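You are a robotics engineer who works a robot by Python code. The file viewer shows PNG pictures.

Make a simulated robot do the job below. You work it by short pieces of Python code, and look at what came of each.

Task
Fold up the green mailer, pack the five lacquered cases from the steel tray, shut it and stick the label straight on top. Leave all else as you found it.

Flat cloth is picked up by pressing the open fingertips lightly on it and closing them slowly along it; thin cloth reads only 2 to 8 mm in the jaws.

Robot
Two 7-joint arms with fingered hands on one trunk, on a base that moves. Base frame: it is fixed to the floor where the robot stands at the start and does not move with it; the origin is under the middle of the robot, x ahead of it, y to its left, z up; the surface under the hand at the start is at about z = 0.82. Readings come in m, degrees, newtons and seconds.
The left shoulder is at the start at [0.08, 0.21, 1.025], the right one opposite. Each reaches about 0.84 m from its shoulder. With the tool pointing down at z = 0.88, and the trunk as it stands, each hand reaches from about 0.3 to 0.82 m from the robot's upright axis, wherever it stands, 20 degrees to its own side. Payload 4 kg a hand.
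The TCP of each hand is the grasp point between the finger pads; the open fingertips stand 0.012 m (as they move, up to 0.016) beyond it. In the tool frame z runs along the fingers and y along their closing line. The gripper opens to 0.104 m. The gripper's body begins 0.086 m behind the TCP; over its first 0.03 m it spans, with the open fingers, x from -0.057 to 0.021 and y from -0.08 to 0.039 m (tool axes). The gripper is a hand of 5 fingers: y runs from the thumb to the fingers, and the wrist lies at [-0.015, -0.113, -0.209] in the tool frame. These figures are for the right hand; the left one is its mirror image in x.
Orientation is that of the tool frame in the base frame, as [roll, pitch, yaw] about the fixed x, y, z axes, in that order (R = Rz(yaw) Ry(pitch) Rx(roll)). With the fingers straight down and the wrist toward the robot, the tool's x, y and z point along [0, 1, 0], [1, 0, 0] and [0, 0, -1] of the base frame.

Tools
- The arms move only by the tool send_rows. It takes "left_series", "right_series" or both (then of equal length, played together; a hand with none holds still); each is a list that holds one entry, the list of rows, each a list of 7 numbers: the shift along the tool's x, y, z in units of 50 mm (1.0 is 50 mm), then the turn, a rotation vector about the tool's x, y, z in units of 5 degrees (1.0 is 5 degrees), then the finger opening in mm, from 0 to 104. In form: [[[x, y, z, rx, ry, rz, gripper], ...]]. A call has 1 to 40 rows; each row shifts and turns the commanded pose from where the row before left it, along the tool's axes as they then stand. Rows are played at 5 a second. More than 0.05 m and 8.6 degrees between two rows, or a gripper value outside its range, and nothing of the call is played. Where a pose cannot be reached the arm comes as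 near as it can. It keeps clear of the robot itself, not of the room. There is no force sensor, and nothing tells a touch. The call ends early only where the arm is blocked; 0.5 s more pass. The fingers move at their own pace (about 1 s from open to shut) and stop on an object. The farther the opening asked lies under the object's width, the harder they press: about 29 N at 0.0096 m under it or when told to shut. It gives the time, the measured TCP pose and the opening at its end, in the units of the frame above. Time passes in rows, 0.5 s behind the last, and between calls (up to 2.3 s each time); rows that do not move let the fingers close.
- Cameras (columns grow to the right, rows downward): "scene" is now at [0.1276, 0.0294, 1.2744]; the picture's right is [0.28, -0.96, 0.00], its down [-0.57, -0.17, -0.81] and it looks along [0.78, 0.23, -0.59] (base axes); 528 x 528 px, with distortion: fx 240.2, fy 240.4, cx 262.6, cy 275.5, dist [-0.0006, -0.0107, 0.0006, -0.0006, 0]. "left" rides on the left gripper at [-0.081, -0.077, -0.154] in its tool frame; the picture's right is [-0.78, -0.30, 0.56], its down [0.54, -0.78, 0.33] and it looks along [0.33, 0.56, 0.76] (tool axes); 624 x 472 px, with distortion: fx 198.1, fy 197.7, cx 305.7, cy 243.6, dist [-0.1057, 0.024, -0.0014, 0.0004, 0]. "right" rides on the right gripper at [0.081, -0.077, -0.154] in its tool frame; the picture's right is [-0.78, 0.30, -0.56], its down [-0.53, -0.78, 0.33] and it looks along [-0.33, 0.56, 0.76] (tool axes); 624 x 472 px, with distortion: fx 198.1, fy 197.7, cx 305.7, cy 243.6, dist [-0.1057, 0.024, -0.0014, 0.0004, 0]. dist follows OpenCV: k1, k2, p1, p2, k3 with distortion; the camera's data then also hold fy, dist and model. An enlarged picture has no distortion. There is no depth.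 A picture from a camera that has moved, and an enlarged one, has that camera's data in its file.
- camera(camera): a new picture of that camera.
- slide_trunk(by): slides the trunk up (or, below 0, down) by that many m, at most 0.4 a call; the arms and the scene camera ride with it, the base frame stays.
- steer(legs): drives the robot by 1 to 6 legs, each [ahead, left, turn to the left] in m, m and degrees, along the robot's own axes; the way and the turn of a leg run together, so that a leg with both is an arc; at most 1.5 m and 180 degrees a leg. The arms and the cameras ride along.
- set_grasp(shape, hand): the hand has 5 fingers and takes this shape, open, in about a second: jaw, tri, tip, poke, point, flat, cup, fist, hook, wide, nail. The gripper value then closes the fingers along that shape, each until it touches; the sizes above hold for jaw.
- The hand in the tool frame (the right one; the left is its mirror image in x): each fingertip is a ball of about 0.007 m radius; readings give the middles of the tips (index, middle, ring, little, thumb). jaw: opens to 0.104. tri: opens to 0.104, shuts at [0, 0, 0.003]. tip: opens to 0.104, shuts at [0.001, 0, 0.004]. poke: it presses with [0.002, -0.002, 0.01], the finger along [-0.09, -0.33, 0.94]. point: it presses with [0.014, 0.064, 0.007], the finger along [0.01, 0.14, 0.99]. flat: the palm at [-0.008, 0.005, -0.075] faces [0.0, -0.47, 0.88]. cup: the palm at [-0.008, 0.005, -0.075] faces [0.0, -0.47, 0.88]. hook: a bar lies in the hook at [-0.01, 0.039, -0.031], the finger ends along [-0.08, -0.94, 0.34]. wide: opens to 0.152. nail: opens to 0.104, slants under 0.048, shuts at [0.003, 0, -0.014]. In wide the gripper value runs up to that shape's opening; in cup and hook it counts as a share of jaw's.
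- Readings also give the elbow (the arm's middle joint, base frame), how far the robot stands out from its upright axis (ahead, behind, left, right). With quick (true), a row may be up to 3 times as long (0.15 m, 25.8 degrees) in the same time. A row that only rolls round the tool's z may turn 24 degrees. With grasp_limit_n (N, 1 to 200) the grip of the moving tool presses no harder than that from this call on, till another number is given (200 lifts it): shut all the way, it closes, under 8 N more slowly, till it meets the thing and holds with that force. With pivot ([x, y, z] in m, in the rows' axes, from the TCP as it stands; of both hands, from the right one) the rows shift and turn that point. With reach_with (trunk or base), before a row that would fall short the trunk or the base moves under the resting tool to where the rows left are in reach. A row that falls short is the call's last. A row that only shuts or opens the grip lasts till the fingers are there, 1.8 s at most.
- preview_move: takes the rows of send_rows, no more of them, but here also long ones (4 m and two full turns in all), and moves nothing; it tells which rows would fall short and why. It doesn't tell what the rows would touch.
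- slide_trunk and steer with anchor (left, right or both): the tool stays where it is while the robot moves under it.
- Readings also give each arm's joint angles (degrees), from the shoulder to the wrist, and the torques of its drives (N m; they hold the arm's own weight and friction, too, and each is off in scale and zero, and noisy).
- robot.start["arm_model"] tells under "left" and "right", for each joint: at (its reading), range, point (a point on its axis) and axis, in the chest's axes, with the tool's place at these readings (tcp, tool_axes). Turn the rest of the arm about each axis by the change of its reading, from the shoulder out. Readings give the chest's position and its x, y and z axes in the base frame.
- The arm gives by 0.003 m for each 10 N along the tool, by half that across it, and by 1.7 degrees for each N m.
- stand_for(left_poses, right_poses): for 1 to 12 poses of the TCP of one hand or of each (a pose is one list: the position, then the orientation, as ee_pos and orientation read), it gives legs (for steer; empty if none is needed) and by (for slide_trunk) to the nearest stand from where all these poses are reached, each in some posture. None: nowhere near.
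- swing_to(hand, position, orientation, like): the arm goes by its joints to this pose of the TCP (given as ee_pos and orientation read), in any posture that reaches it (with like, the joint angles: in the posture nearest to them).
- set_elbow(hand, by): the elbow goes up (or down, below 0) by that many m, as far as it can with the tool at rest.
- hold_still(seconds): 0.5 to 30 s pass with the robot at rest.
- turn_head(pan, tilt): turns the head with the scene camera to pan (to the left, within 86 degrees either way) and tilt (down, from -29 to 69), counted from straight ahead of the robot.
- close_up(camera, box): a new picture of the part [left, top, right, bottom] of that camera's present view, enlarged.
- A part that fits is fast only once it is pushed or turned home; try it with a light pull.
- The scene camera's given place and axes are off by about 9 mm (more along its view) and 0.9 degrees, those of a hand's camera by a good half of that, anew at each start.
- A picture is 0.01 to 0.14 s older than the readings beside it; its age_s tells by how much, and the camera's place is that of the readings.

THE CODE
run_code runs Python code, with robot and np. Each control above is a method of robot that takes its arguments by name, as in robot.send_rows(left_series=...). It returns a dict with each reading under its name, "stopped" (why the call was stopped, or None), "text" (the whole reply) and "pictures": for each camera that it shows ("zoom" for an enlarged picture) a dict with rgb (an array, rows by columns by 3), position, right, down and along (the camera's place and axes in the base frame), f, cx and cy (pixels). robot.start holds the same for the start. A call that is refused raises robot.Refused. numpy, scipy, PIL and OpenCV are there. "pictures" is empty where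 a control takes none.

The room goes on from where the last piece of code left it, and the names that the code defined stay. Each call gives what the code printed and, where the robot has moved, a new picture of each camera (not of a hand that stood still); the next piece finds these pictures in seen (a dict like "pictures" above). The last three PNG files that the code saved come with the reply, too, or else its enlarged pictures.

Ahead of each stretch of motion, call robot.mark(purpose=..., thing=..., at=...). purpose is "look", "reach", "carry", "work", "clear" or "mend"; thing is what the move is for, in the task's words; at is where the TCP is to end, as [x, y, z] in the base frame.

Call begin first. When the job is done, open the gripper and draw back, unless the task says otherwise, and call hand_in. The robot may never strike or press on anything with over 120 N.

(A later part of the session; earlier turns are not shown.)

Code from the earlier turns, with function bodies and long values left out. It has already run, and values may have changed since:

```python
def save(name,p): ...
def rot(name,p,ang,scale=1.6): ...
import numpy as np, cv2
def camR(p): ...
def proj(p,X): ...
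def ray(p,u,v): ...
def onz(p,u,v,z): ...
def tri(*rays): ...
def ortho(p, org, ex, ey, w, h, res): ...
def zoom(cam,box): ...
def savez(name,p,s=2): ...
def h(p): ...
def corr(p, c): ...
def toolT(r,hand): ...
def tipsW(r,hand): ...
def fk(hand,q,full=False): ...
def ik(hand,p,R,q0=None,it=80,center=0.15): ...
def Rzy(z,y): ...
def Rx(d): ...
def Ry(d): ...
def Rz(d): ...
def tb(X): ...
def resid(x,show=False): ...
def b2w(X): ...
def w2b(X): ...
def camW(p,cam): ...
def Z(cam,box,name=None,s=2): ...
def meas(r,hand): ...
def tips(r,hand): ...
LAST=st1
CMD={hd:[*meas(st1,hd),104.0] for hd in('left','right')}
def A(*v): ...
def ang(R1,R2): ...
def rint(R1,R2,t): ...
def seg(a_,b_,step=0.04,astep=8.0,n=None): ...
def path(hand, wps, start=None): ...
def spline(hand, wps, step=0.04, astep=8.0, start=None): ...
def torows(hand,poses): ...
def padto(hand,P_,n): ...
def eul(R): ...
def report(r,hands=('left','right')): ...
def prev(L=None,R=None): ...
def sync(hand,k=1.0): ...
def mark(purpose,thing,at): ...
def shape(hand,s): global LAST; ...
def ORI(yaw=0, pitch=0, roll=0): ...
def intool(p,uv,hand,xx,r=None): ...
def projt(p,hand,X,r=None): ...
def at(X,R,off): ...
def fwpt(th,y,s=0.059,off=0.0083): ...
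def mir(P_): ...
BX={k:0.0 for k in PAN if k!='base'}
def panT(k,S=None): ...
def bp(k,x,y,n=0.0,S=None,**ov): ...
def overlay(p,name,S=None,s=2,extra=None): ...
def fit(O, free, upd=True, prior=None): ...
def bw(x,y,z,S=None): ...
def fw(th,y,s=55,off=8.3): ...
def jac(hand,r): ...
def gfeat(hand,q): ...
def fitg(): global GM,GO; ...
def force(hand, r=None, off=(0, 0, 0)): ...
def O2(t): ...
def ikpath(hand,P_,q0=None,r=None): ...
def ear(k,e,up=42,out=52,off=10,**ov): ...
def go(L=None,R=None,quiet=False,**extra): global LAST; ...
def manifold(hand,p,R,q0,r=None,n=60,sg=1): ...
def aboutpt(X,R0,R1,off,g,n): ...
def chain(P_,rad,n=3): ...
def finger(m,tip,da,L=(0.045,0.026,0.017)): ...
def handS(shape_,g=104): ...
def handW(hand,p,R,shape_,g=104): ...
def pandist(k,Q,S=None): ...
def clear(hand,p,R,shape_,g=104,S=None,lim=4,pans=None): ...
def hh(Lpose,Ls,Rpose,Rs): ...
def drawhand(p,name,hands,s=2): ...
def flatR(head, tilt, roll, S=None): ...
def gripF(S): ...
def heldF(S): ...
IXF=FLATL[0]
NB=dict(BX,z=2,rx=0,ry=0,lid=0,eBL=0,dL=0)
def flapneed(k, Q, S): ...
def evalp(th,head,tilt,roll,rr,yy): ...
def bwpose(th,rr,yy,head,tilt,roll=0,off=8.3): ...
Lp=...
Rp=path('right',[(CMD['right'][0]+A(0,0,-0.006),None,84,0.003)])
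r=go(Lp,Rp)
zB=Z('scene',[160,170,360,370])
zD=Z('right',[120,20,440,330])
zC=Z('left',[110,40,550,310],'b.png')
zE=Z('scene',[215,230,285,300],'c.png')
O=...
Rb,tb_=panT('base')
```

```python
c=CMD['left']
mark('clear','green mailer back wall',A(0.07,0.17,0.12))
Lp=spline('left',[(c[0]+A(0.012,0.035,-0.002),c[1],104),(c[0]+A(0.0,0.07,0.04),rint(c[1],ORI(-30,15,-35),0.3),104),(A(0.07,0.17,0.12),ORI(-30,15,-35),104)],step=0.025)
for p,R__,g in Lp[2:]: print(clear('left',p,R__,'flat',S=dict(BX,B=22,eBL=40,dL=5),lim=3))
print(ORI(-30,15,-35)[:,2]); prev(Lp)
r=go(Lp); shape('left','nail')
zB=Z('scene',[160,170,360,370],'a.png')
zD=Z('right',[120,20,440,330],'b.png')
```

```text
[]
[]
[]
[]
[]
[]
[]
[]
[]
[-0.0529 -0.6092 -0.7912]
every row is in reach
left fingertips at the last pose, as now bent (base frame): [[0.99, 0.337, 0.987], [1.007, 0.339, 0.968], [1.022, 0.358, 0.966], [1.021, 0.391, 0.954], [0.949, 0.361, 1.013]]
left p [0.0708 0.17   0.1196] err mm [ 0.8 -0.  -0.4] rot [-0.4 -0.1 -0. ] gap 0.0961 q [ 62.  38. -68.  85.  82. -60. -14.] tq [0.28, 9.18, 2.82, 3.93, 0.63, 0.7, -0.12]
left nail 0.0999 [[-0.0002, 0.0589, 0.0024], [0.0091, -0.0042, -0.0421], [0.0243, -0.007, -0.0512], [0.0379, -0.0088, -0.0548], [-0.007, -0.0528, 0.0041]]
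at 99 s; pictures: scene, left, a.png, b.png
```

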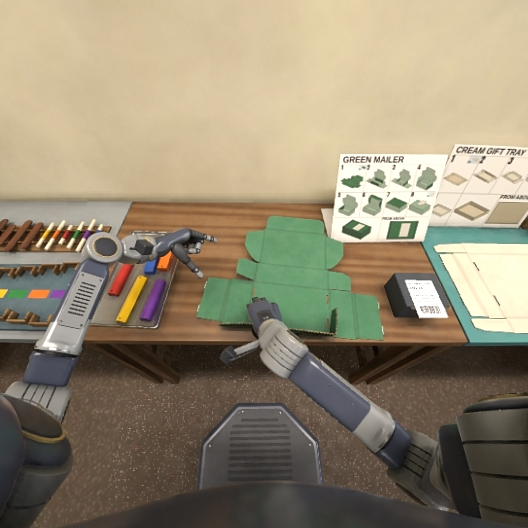

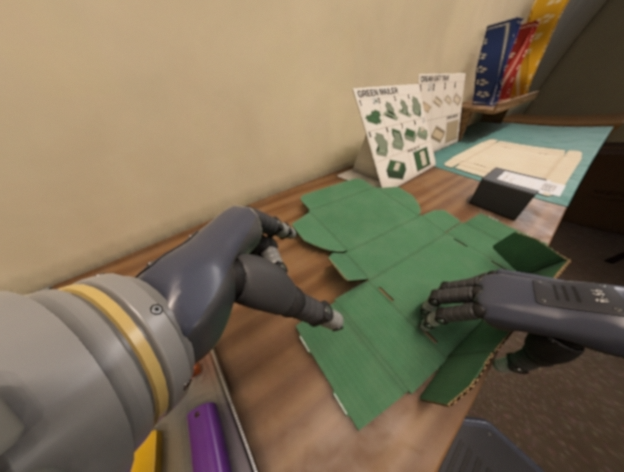

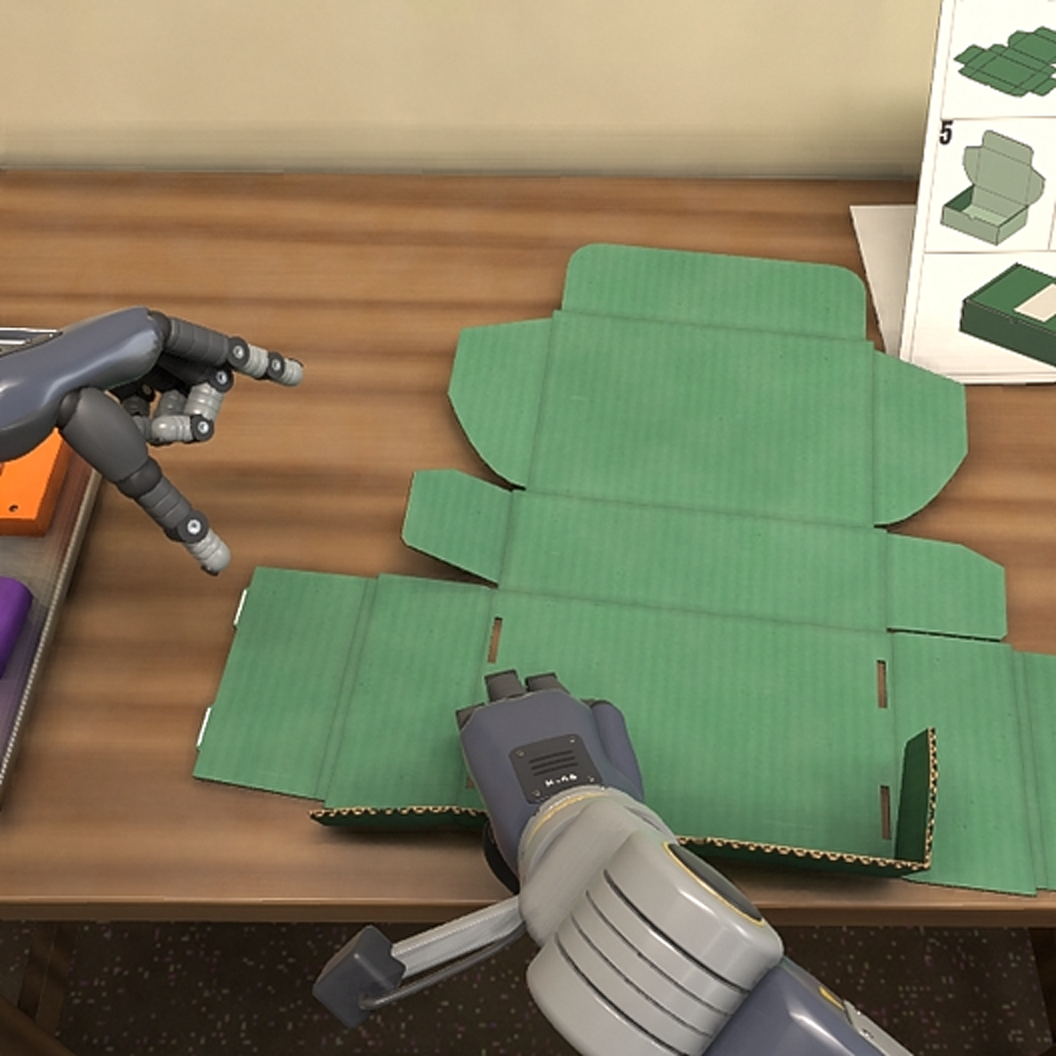

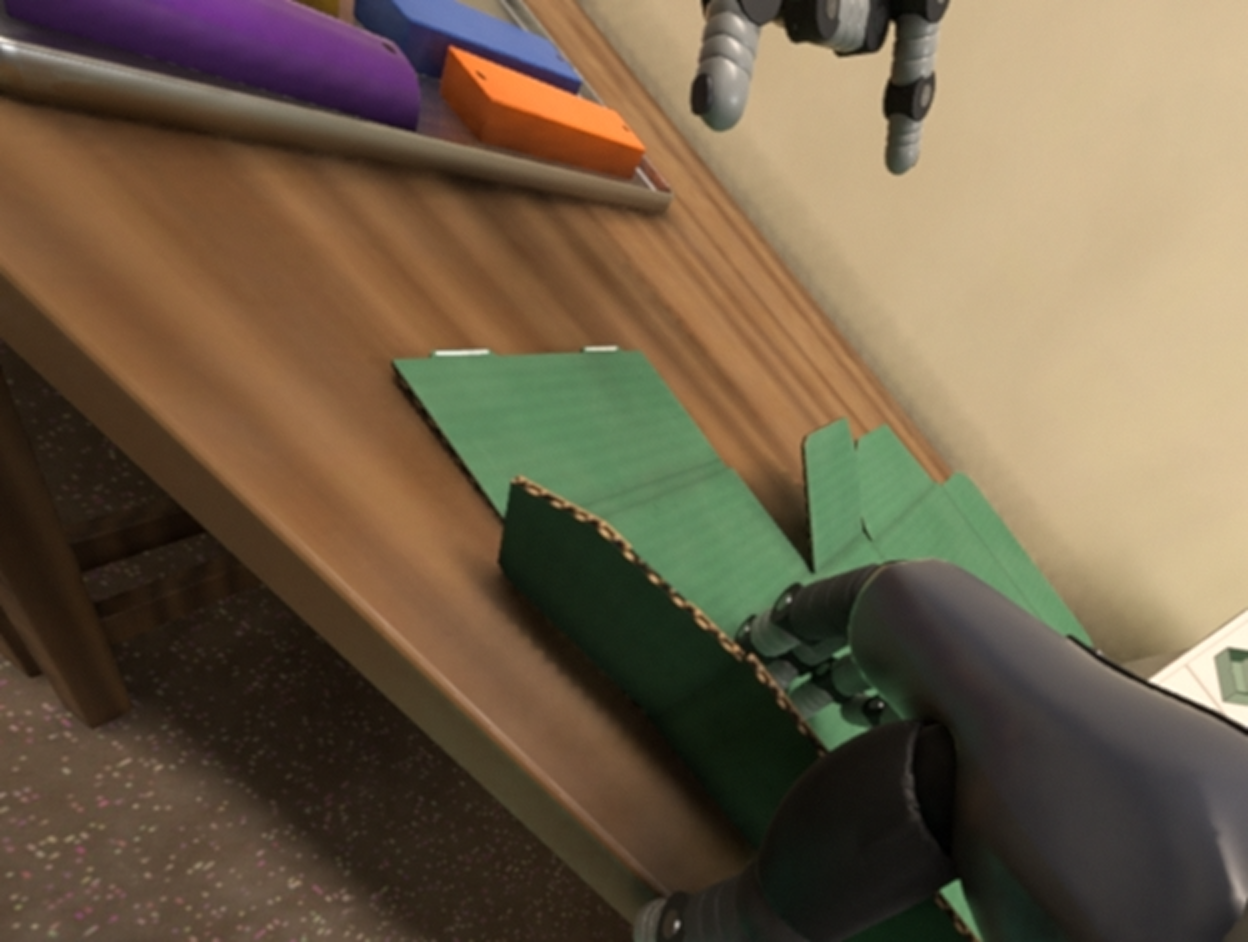

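```python
zC=Z('left',[280,160,520,400],'a.png')
BX.update(B=15,eBL=35,lid=-3,dL=8,z=2,rx=0,ry=0)
O=[(zB,(494,640),'base',(39.5,112,1)),(zB,(881,684),'base',(39.5,-112,1)),(zB,(886,812),'base',(-39.5,-112,1)),(zB,(193,775),'iL',(-68.4,261,1)),(zB,(255,568),'iL',(68.4,261,1)),(zB,(462,328),'dL',(261.5,167,1)),(zB,(965,383),'dR',(261.5,-167,1)),(zB,(414,471),'eBL',(126.5,185,1)),(zB,(525,488),'lid',(145,107.5,1)),(zB,(553,311),'lid',(289.5,107.5,1)),(zB,(873,342),'lid',(289.5,-107.5,1)),(zB,(1004,567),'eBR',(126.5,-185,1)),(zB,(875,524),'lid',(145,-107.5,1)),
(zD,(843,418),'eBL',(126.5,185,1)),(zD,(884,425),'dL',(261.5,167,1)),(zD,(640,350),'iL',(68.4,261,1)),(zD,(392,360),'iL',(-68.4,261,1)),(zD,(868,539),'lid',(145,107.5,1)),(zD,(947,483),'lid',(289.5,106,1))]
fit(O,['x','y','yaw','B','lid','eBL','dL'])
for k,x,y in [('B',144,115),('dL',160,135),('dL',180,152),('dL',206,167),('dL',261,167),('lid',206,107),('lid',289,107),('tuck',340,102)]: print(k,x,y,bp(k,x,y).round(3))
overlay(zC,'b.png')
```

```text
{'x': -20.0, 'y': -64.9, 'yaw': -8.2, 'B': 6.7, 'lid': -0.2, 'eBL': 34.3, 'dL': 1.4} res mm [0.1 0.7 0.9 1.4 0.3 2.5 0.4 1.2 1.5 1.8 1.3 1.5 2.8 0.8 1.1 2.3 3.1 4.  4.9]
B 144 115 [0.138 0.028 0.01 ]
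dL 160 135 [0.157 0.046 0.013]
dL 180 152 [0.179 0.06  0.015]
dL 206 167 [0.207 0.071 0.019]
dL 261 167 [0.261 0.063 0.025]
lid 206 107 [0.198 0.012 0.017]
lid 289 107 [ 0.28  -0.     0.027]
tuck 340 102 [ 0.329 -0.012  0.033]
at 99 s; pictures: a.png, b.png
```

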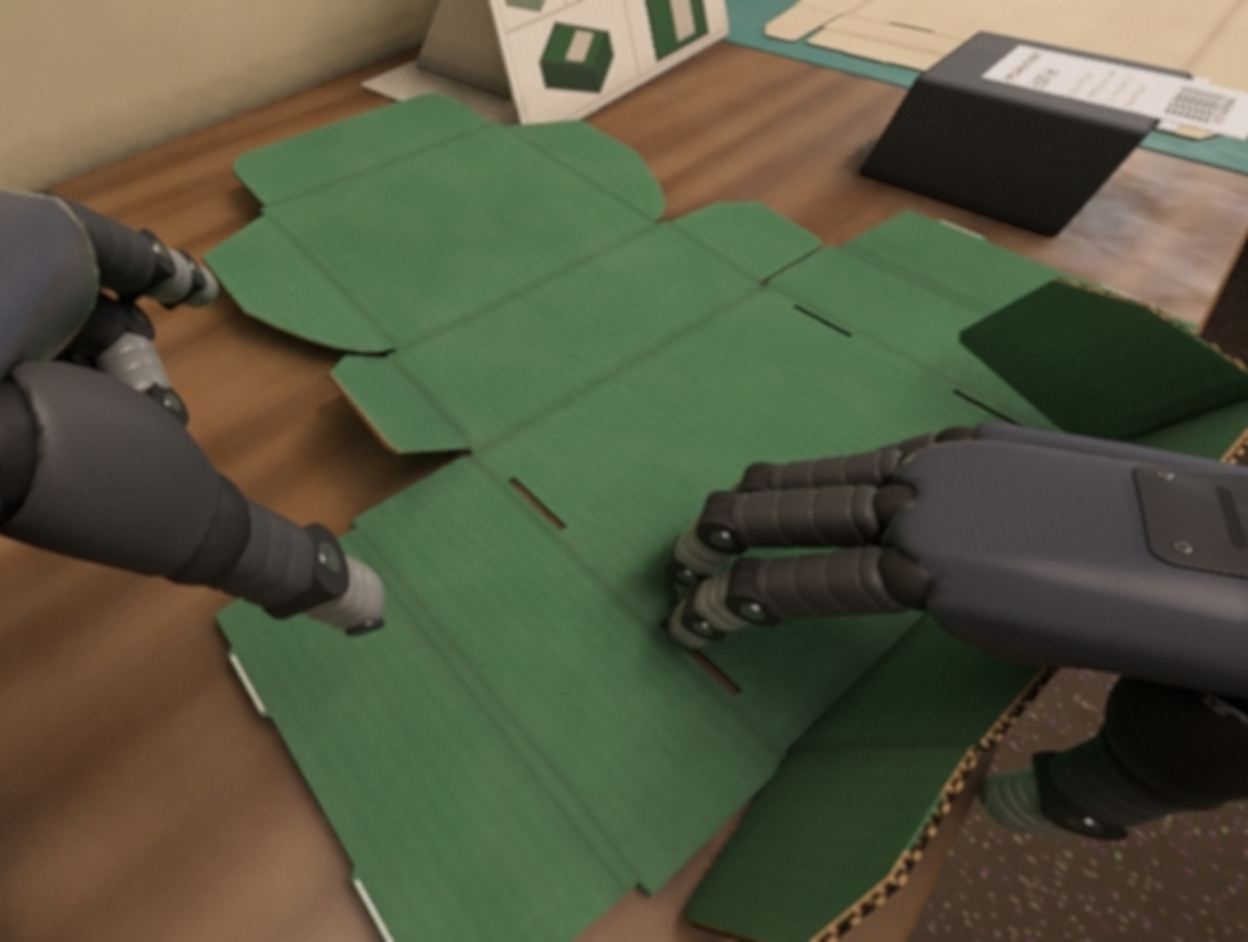

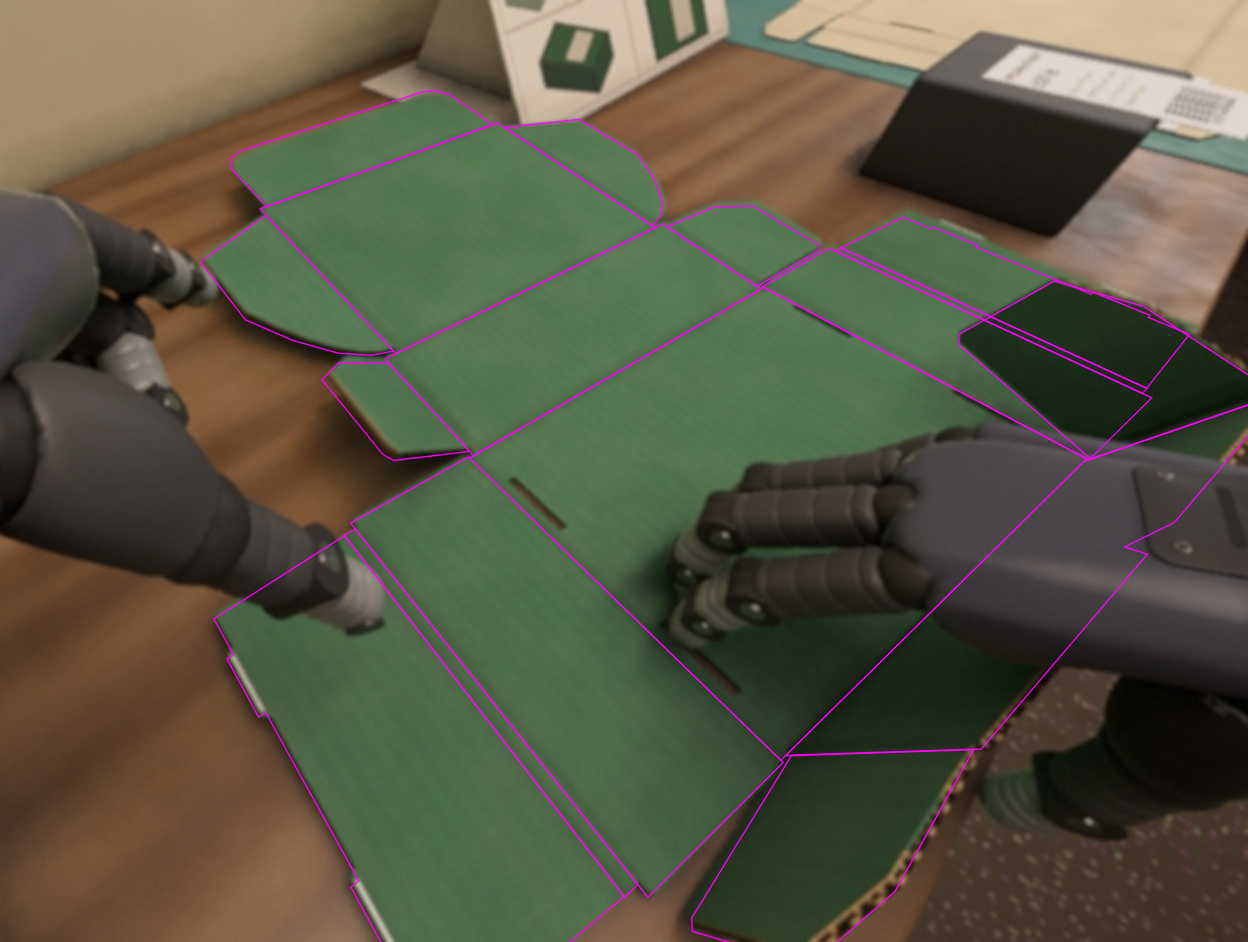

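```python
BX['eBL']=37
def earpin(B,e,r_=44,out=52): return bp('eBL',74.7+r_,115+out,0,B=B,eBL=e)
TP=A(-0.001,0,0.003)
def Rear(B,e):
    t=np.clip((B-7)/80,0,1); return ORI(-86-6*t,(90-e)*0.62,0) if False else Ry(-10-14*t)@ORI(-86-4*t,(90-e)*0.62)
st_=[(6.7,37),(9,52),(16,66),(28,72),(42,73),(56,73),(68,73),(78,73),(87,73)]
Lq=[(at(earpin(B,e),Rear(B,e),TP),Rear(B,e),0) for B,e in st_]
for (B,e),q in zip(st_,Lq):
    print(B,e,q[0].round(3),[c for c in clear('left',*q[:2],'tip',2,S=dict(BX,B=B,eBL=e),lim=2) if not c.startswith(('f0-eBL','th-eBL'))],hh(q,'tip',CMD['right'],'jaw'))
p0,R0,_=Lq[0]
Lp=spline('left',[(p0-R0[:,2]*0.055+A(0,0,0.012),R0,60),(p0-R0[:,2]*0.025,R0,42),(p0,R0,36)],step=0.022)
for p,R__,g in Lp: print(clear('left',p,R__,'tip',g,lim=2))
prev(Lp+spline('left',Lq[1:],step=0.012,start=Lq[0]))
```

```text
6.7 37 [0.116 0.075 0.041] [] 128
9 52 [0.112 0.066 0.052] [] 126
16 66 [0.103 0.056 0.063] [] 119
28 72 [0.088 0.053 0.069] [] 107
42 73 [0.072 0.054 0.072] [] 92
56 73 [0.056 0.056 0.069] [] 77
68 73 [0.043 0.058 0.065] [] 63
78 73 [0.033 0.059 0.058] [] 50
87 73 [0.025 0.061 0.052] [] 39
[]
[]
[]
[]
[]
[]
[]
[]
[]
[]
[]
[]
every row is in reach
left fingertips at the last pose, as now bent (base frame): [[0.816, 0.253, 0.881], [0.837, 0.32, 0.914], [0.849, 0.321, 0.928], [0.86, 0.319, 0.936], [0.858, 0.354, 0.857]]
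at 99 s; pictures: scene
```

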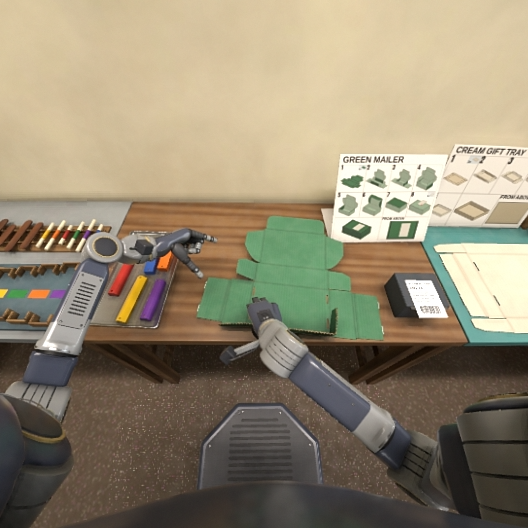

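```python
mark('reach','green mailer back left ear',p0)
shape('left','tip')
r=go(Lp+[(p0,R0,0)],grasp_limit_n=20); print(r['left_fingertips'],force('left'))
zC=Z('left',[200,130,440,370]); overlay(zC,'a.png')
zB=Z('scene',[190,220,310,340],'b.png')
```

```text
left tip 0.0987 [[-0.0002, 0.0589, 0.0024], [0.0088, -0.0035, -0.0478], [0.0252, -0.0068, -0.0555], [0.0356, -0.0089, -0.0624], [-0.0001, -0.0604, 0.0019]]
left p [0.1176 0.0752 0.0417] err mm [ 1.2 -0.1  0.9] rot [-0.7  0.  -0. ] gap 0.0006 q [  26.   46.  -54.   41.  112.  -71. -110.] tq [1.37, 12.59, 0.86, 2.58, 0.13, -0.31, 0.04]
[[-0.0013, 0.0046, 0.0041], [0.0088, -0.0042, -0.0531], [0.0251, -0.0069, -0.0608], [0.0365, -0.0071, -0.0657], [-0.0001, -0.0081, 0.0026]] [-1.9  2.9 -3. ]
at 104 s; pictures: scene, left, a.png, b.png
```

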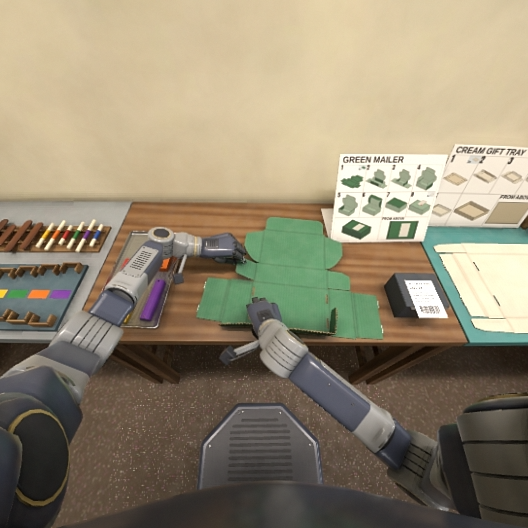

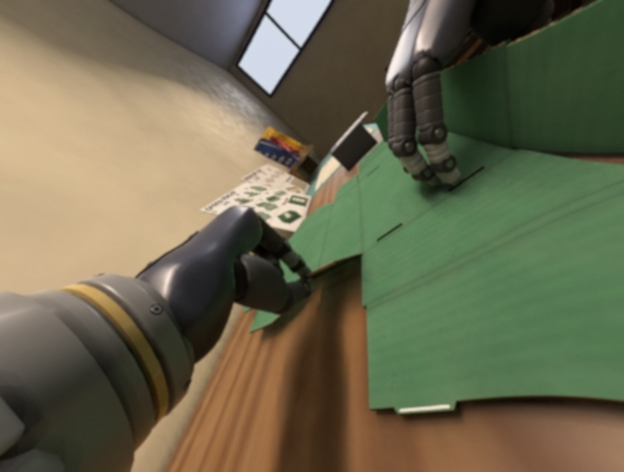

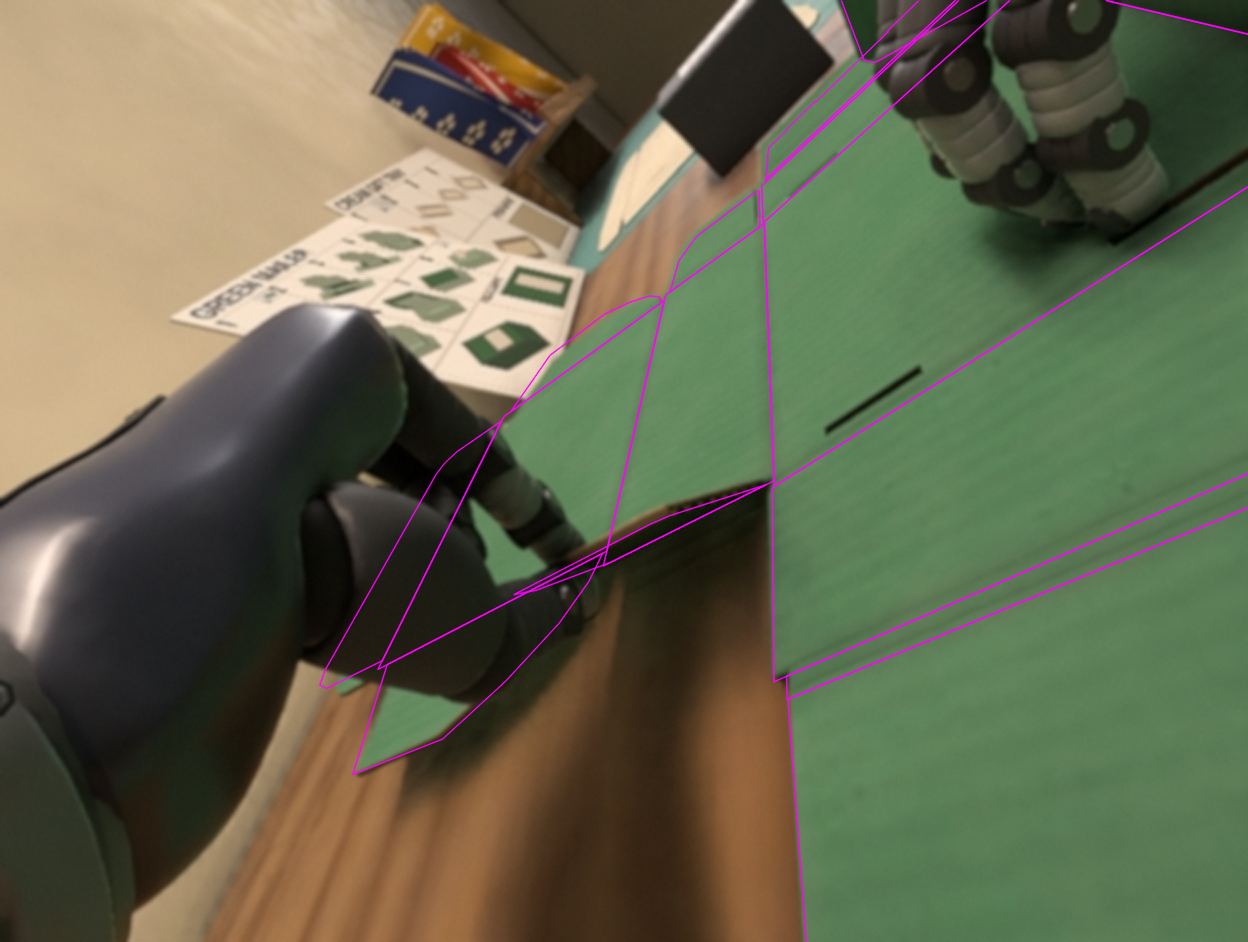

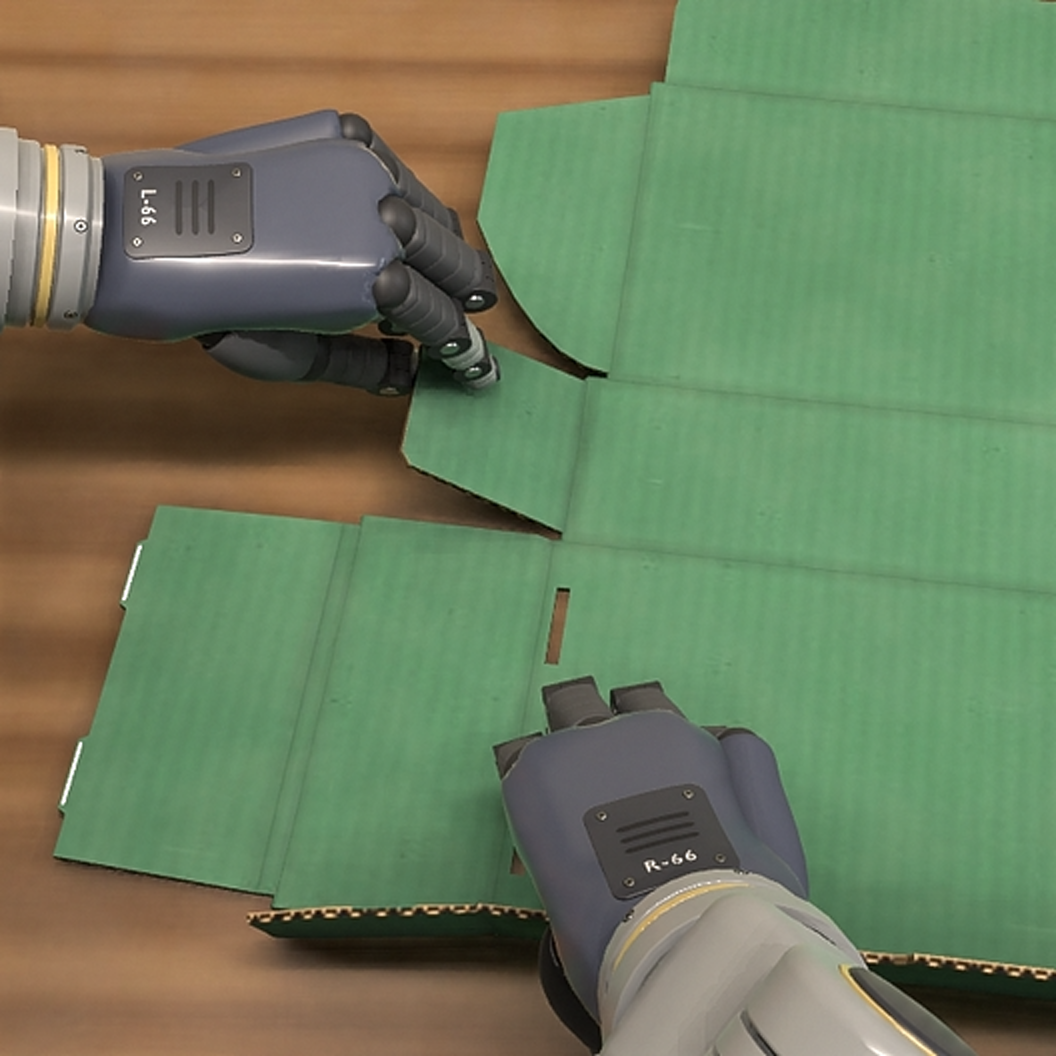

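```python
Lp=spline('left',Lq[1:],step=0.009)
mark('work','green mailer back wall',Lp[-1][0])
r=go(Lp); print(r['left_fingertips'],force('left'),force('right'),tips(r,'right')[:3])
S_=dict(BX,B=87,eBL=73)
zB=Z('scene',[170,170,390,390]); overlay(zB,'a.png',S_)
zC=Z('left',[100,30,560,400]); overlay(zC,'b.png',S_)
```

```text
left p [0.0268 0.0608 0.0555] err mm [1.4 0.2 3.9] rot [-0.3 -0.3  0.2] gap 0.0 q [ 52.  38. -84.  91.  72. -54. -77.] tq [-0.04, 6.6, 0.56, 1.96, 0.23, -0.66, 0.21]
[[-0.0021, 0.0034, 0.0036], [0.0081, -0.0023, -0.0591], [0.0253, -0.0052, -0.0666], [0.0376, -0.0056, -0.0702], [0.003, -0.0079, 0.0029]] [-4.4  1.3 -5.6] [  3.1   3.1 -17.9] [[-0.0388  0.0494  0.0106]
 [-0.0339  0.0328  0.0099]
 [-0.0311  0.0163  0.013 ]]
at 108 s; pictures: scene, left, a.png, b.png
```

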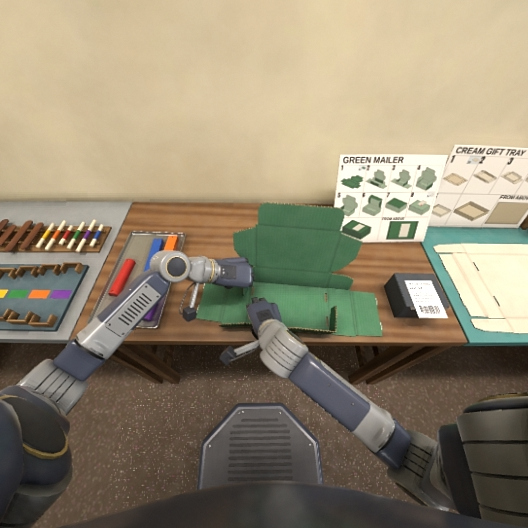

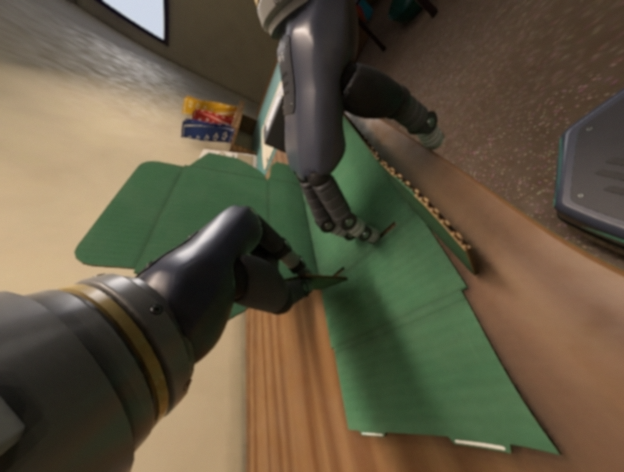

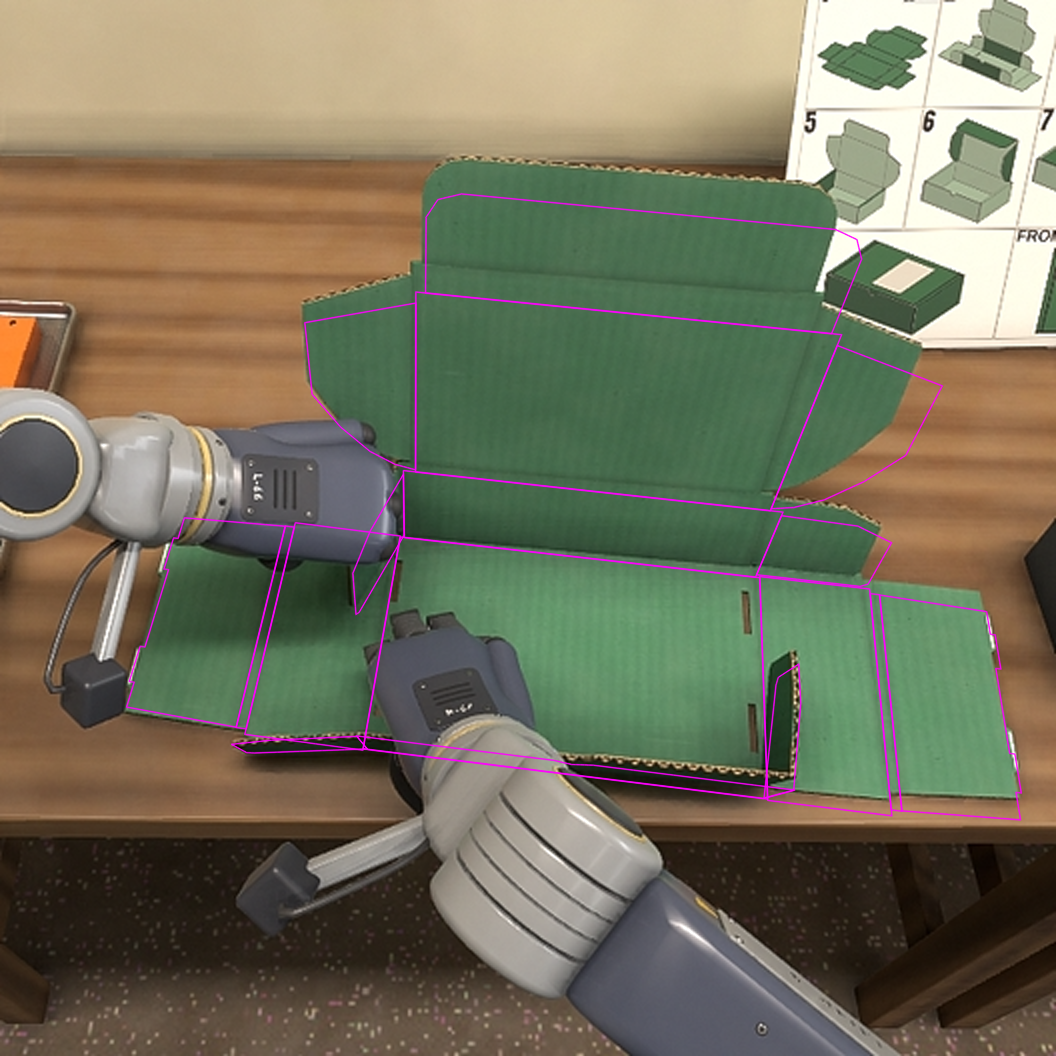

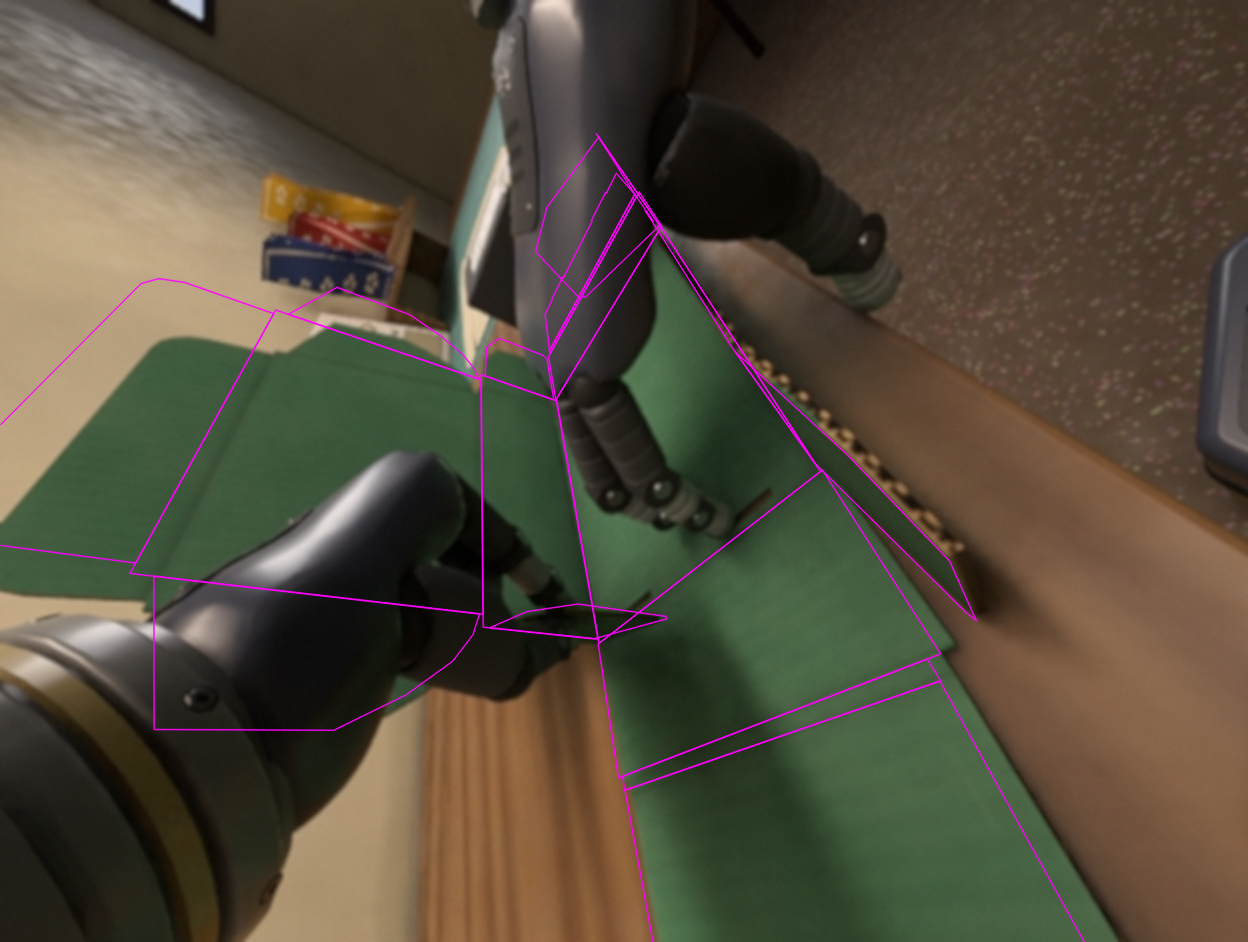

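```python
savez('c.png',zB)
BX.update(B=80,eBL=70)
O=[(zB,(746,612),'base',(39.5,-112,1)),(zB,(753,727),'base',(-39.5,-112,1)),(zB,(127,711),'iL',(-68.4,261,1)),(zB,(303,303),'dL',(261.5,167)),(zB,(920,344),'dR',(261.5,-167)),(zB,(1018,797),'iR',(-68.4,-261,1)),(zB,(979,591),'iR',(68.4,-261,1)),(zB,(880,523),'eBR',(126.5,-185)),(zB,(411,262),'lid',(289.5,107.5)),(zB,(793,772),'F',(-143,-115))]
fit(O,['x','y','yaw','B','lid','dL','F'])
Re_,te_=panT('eBL'); pp,RR_=meas(LAST,'left'); print((pp+RR_@TP-te_)@Re_*1000)
c=CMD['left']
Lp=[(c[0]+A(-0.002,0,-0.004),c[1],0),(c[0]+A(-0.004,0,-0.008),c[1],0)]
r=go(Lp); print(force('left'))
zB=Z('scene',[170,170,390,390]); overlay(zB,'a.png',dict(BX,B=88))
```

```text
{'x': -15.1, 'y': -63.5, 'yaw': -6.4, 'B': 83.2, 'lid': -4.0, 'dL': 5.8, 'F': 74.3} res mm [0.8 0.7 1.6 1.1 1.7 0.6 1.6 0.6 0.9 1.2]
[119.2197 168.4024   5.9545]
left p [0.0203 0.0607 0.0489] err mm [-1.1  0.2  5.3] rot [-0.3 -0.4  0. ] gap 0.0 q [ 53.  37. -85.  91.  72. -54. -78.] tq [-0.09, 5.97, 0.9, 0.81, -0.23, 0.01, 0.07]
[ 0.5 -1.2 -9. ]
at 109 s; pictures: scene, left, c.png, a.png
```

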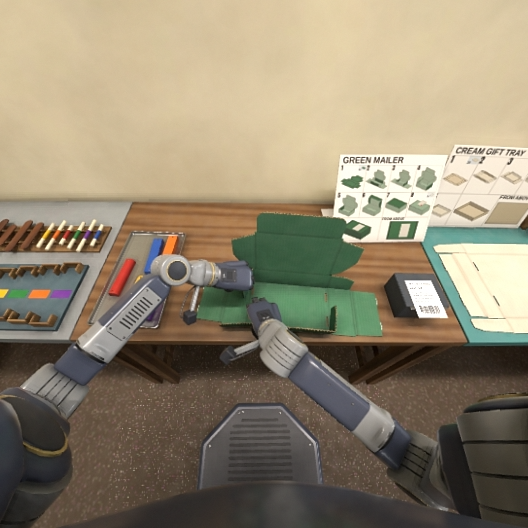

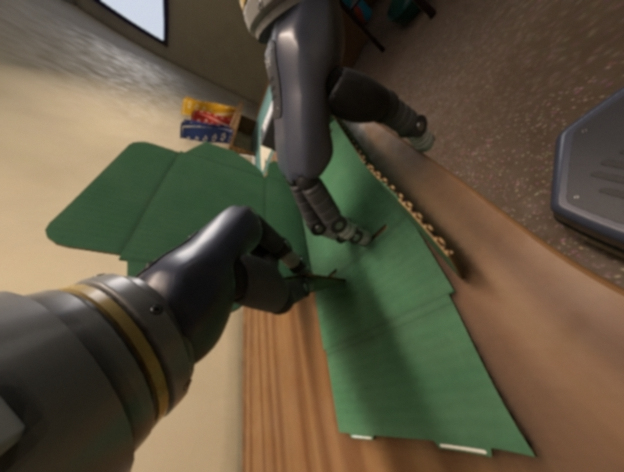

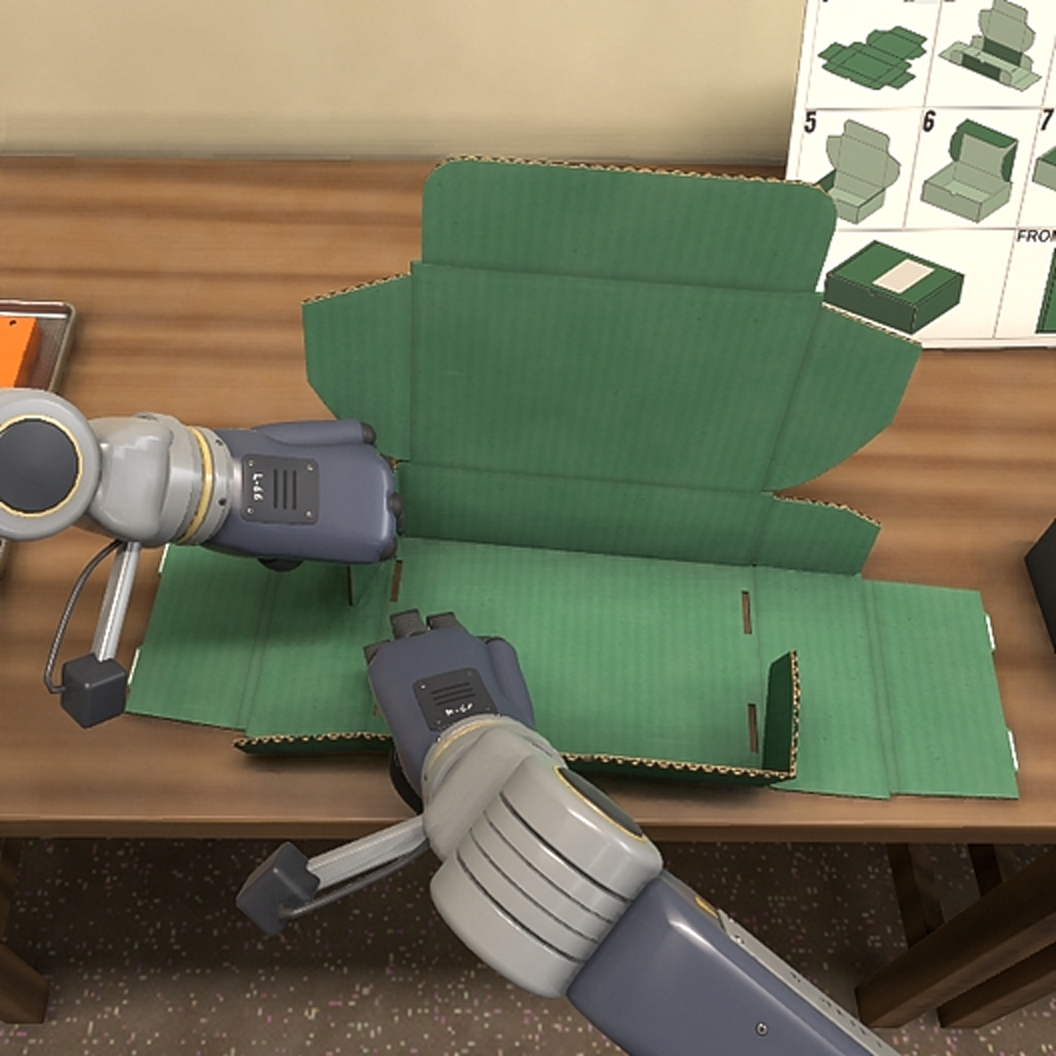

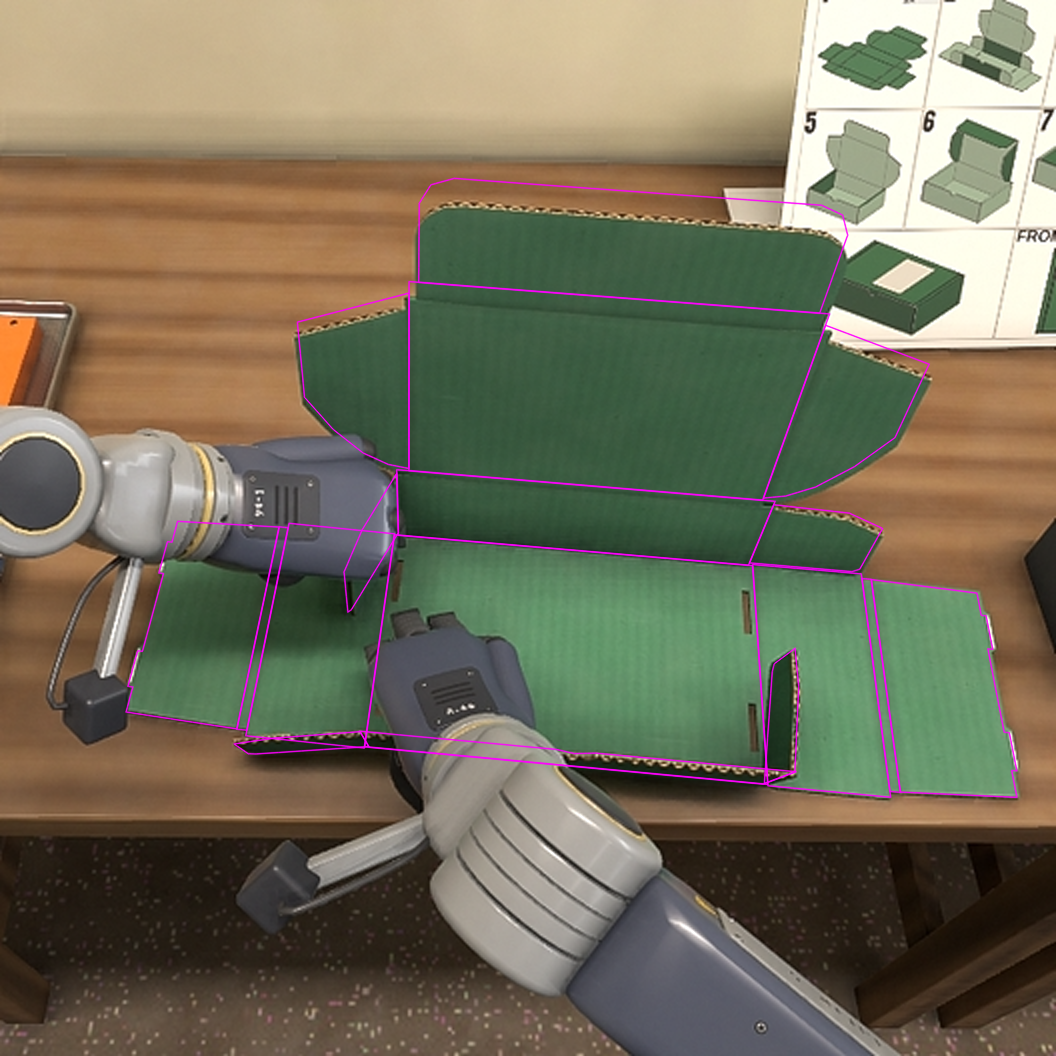

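```python
BX.update(B=44,eBL=40,lid=-2,dL=3)
Lp=spline('left',[(at(earpin(B,e),Rear(B,e),TP),Rear(B,e),0) for B,e in [(74,70),(60,60),(50,50)]],step=0.012)
Lp+=[(Lp[-1][0],Lp[-1][1],40)]
IX40=A(-0.001,0.027,0.004)
def fl(e,B=42):
    R_=Ry(-12)@ORI(-90,max(0,e)*0.45); return (at(bp('eBL',74.7+34,115+54,8.5,B=B,eBL=e),R_,IX40),R_,40)
Lq=spline('left',[fl(40,45),fl(20,43),fl(5,41),fl(-7,40)],step=0.011,start=Lp[-1])
for q in Lq: print((q[0]+q[1]@IX40).round(3),[c for c in clear('left',*q[:2],'tip',40,S=dict(BX,B=41),lim=2) if 'eBL' not in c])
prev(Lp+Lq)
mark('work','green mailer back left ear',Lq[-1][0])
r=go(Lp+Lq); print(force('left'),r['left_fingertips'])
zB=Z('scene',[170,170,390,390],'a.png')
zD=Z('right',[120,20,440,330],'b.png')
```

```text
[0.071 0.061 0.066] []
[0.071 0.071 0.06 ] []
[0.071 0.079 0.055] []
[0.077 0.086 0.049] []
[0.087 0.09  0.042] []
[0.095 0.093 0.034] []
[0.103 0.094 0.025] []
every row is in reach
left fingertips at the last pose, as now bent (base frame): [[0.932, 0.332, 0.846], [0.932, 0.338, 0.91], [0.946, 0.336, 0.92], [0.956, 0.332, 0.928], [0.939, 0.341, 0.849]]
left p [0.1032 0.1204 0.0309] err mm [ 0.3 -0.6  1.5] rot [-0.5  0.1 -0.3] gap 0.0412 q [ 35.  55. -77.  65.  85. -61. -76.] tq [0.52, 12.65, 3.31, 2.52, 0.49, 0.23, 0.05]
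[-1.4  0.6  0.6] [[0.0003, 0.0273, 0.0043], [0.0096, -0.004, -0.0471], [0.0255, -0.0076, -0.0564], [0.0374, -0.0085, -0.0624], [0.0003, -0.0277, 0.0027]]
at 114 s; pictures: scene, left, a.png, b.png
```

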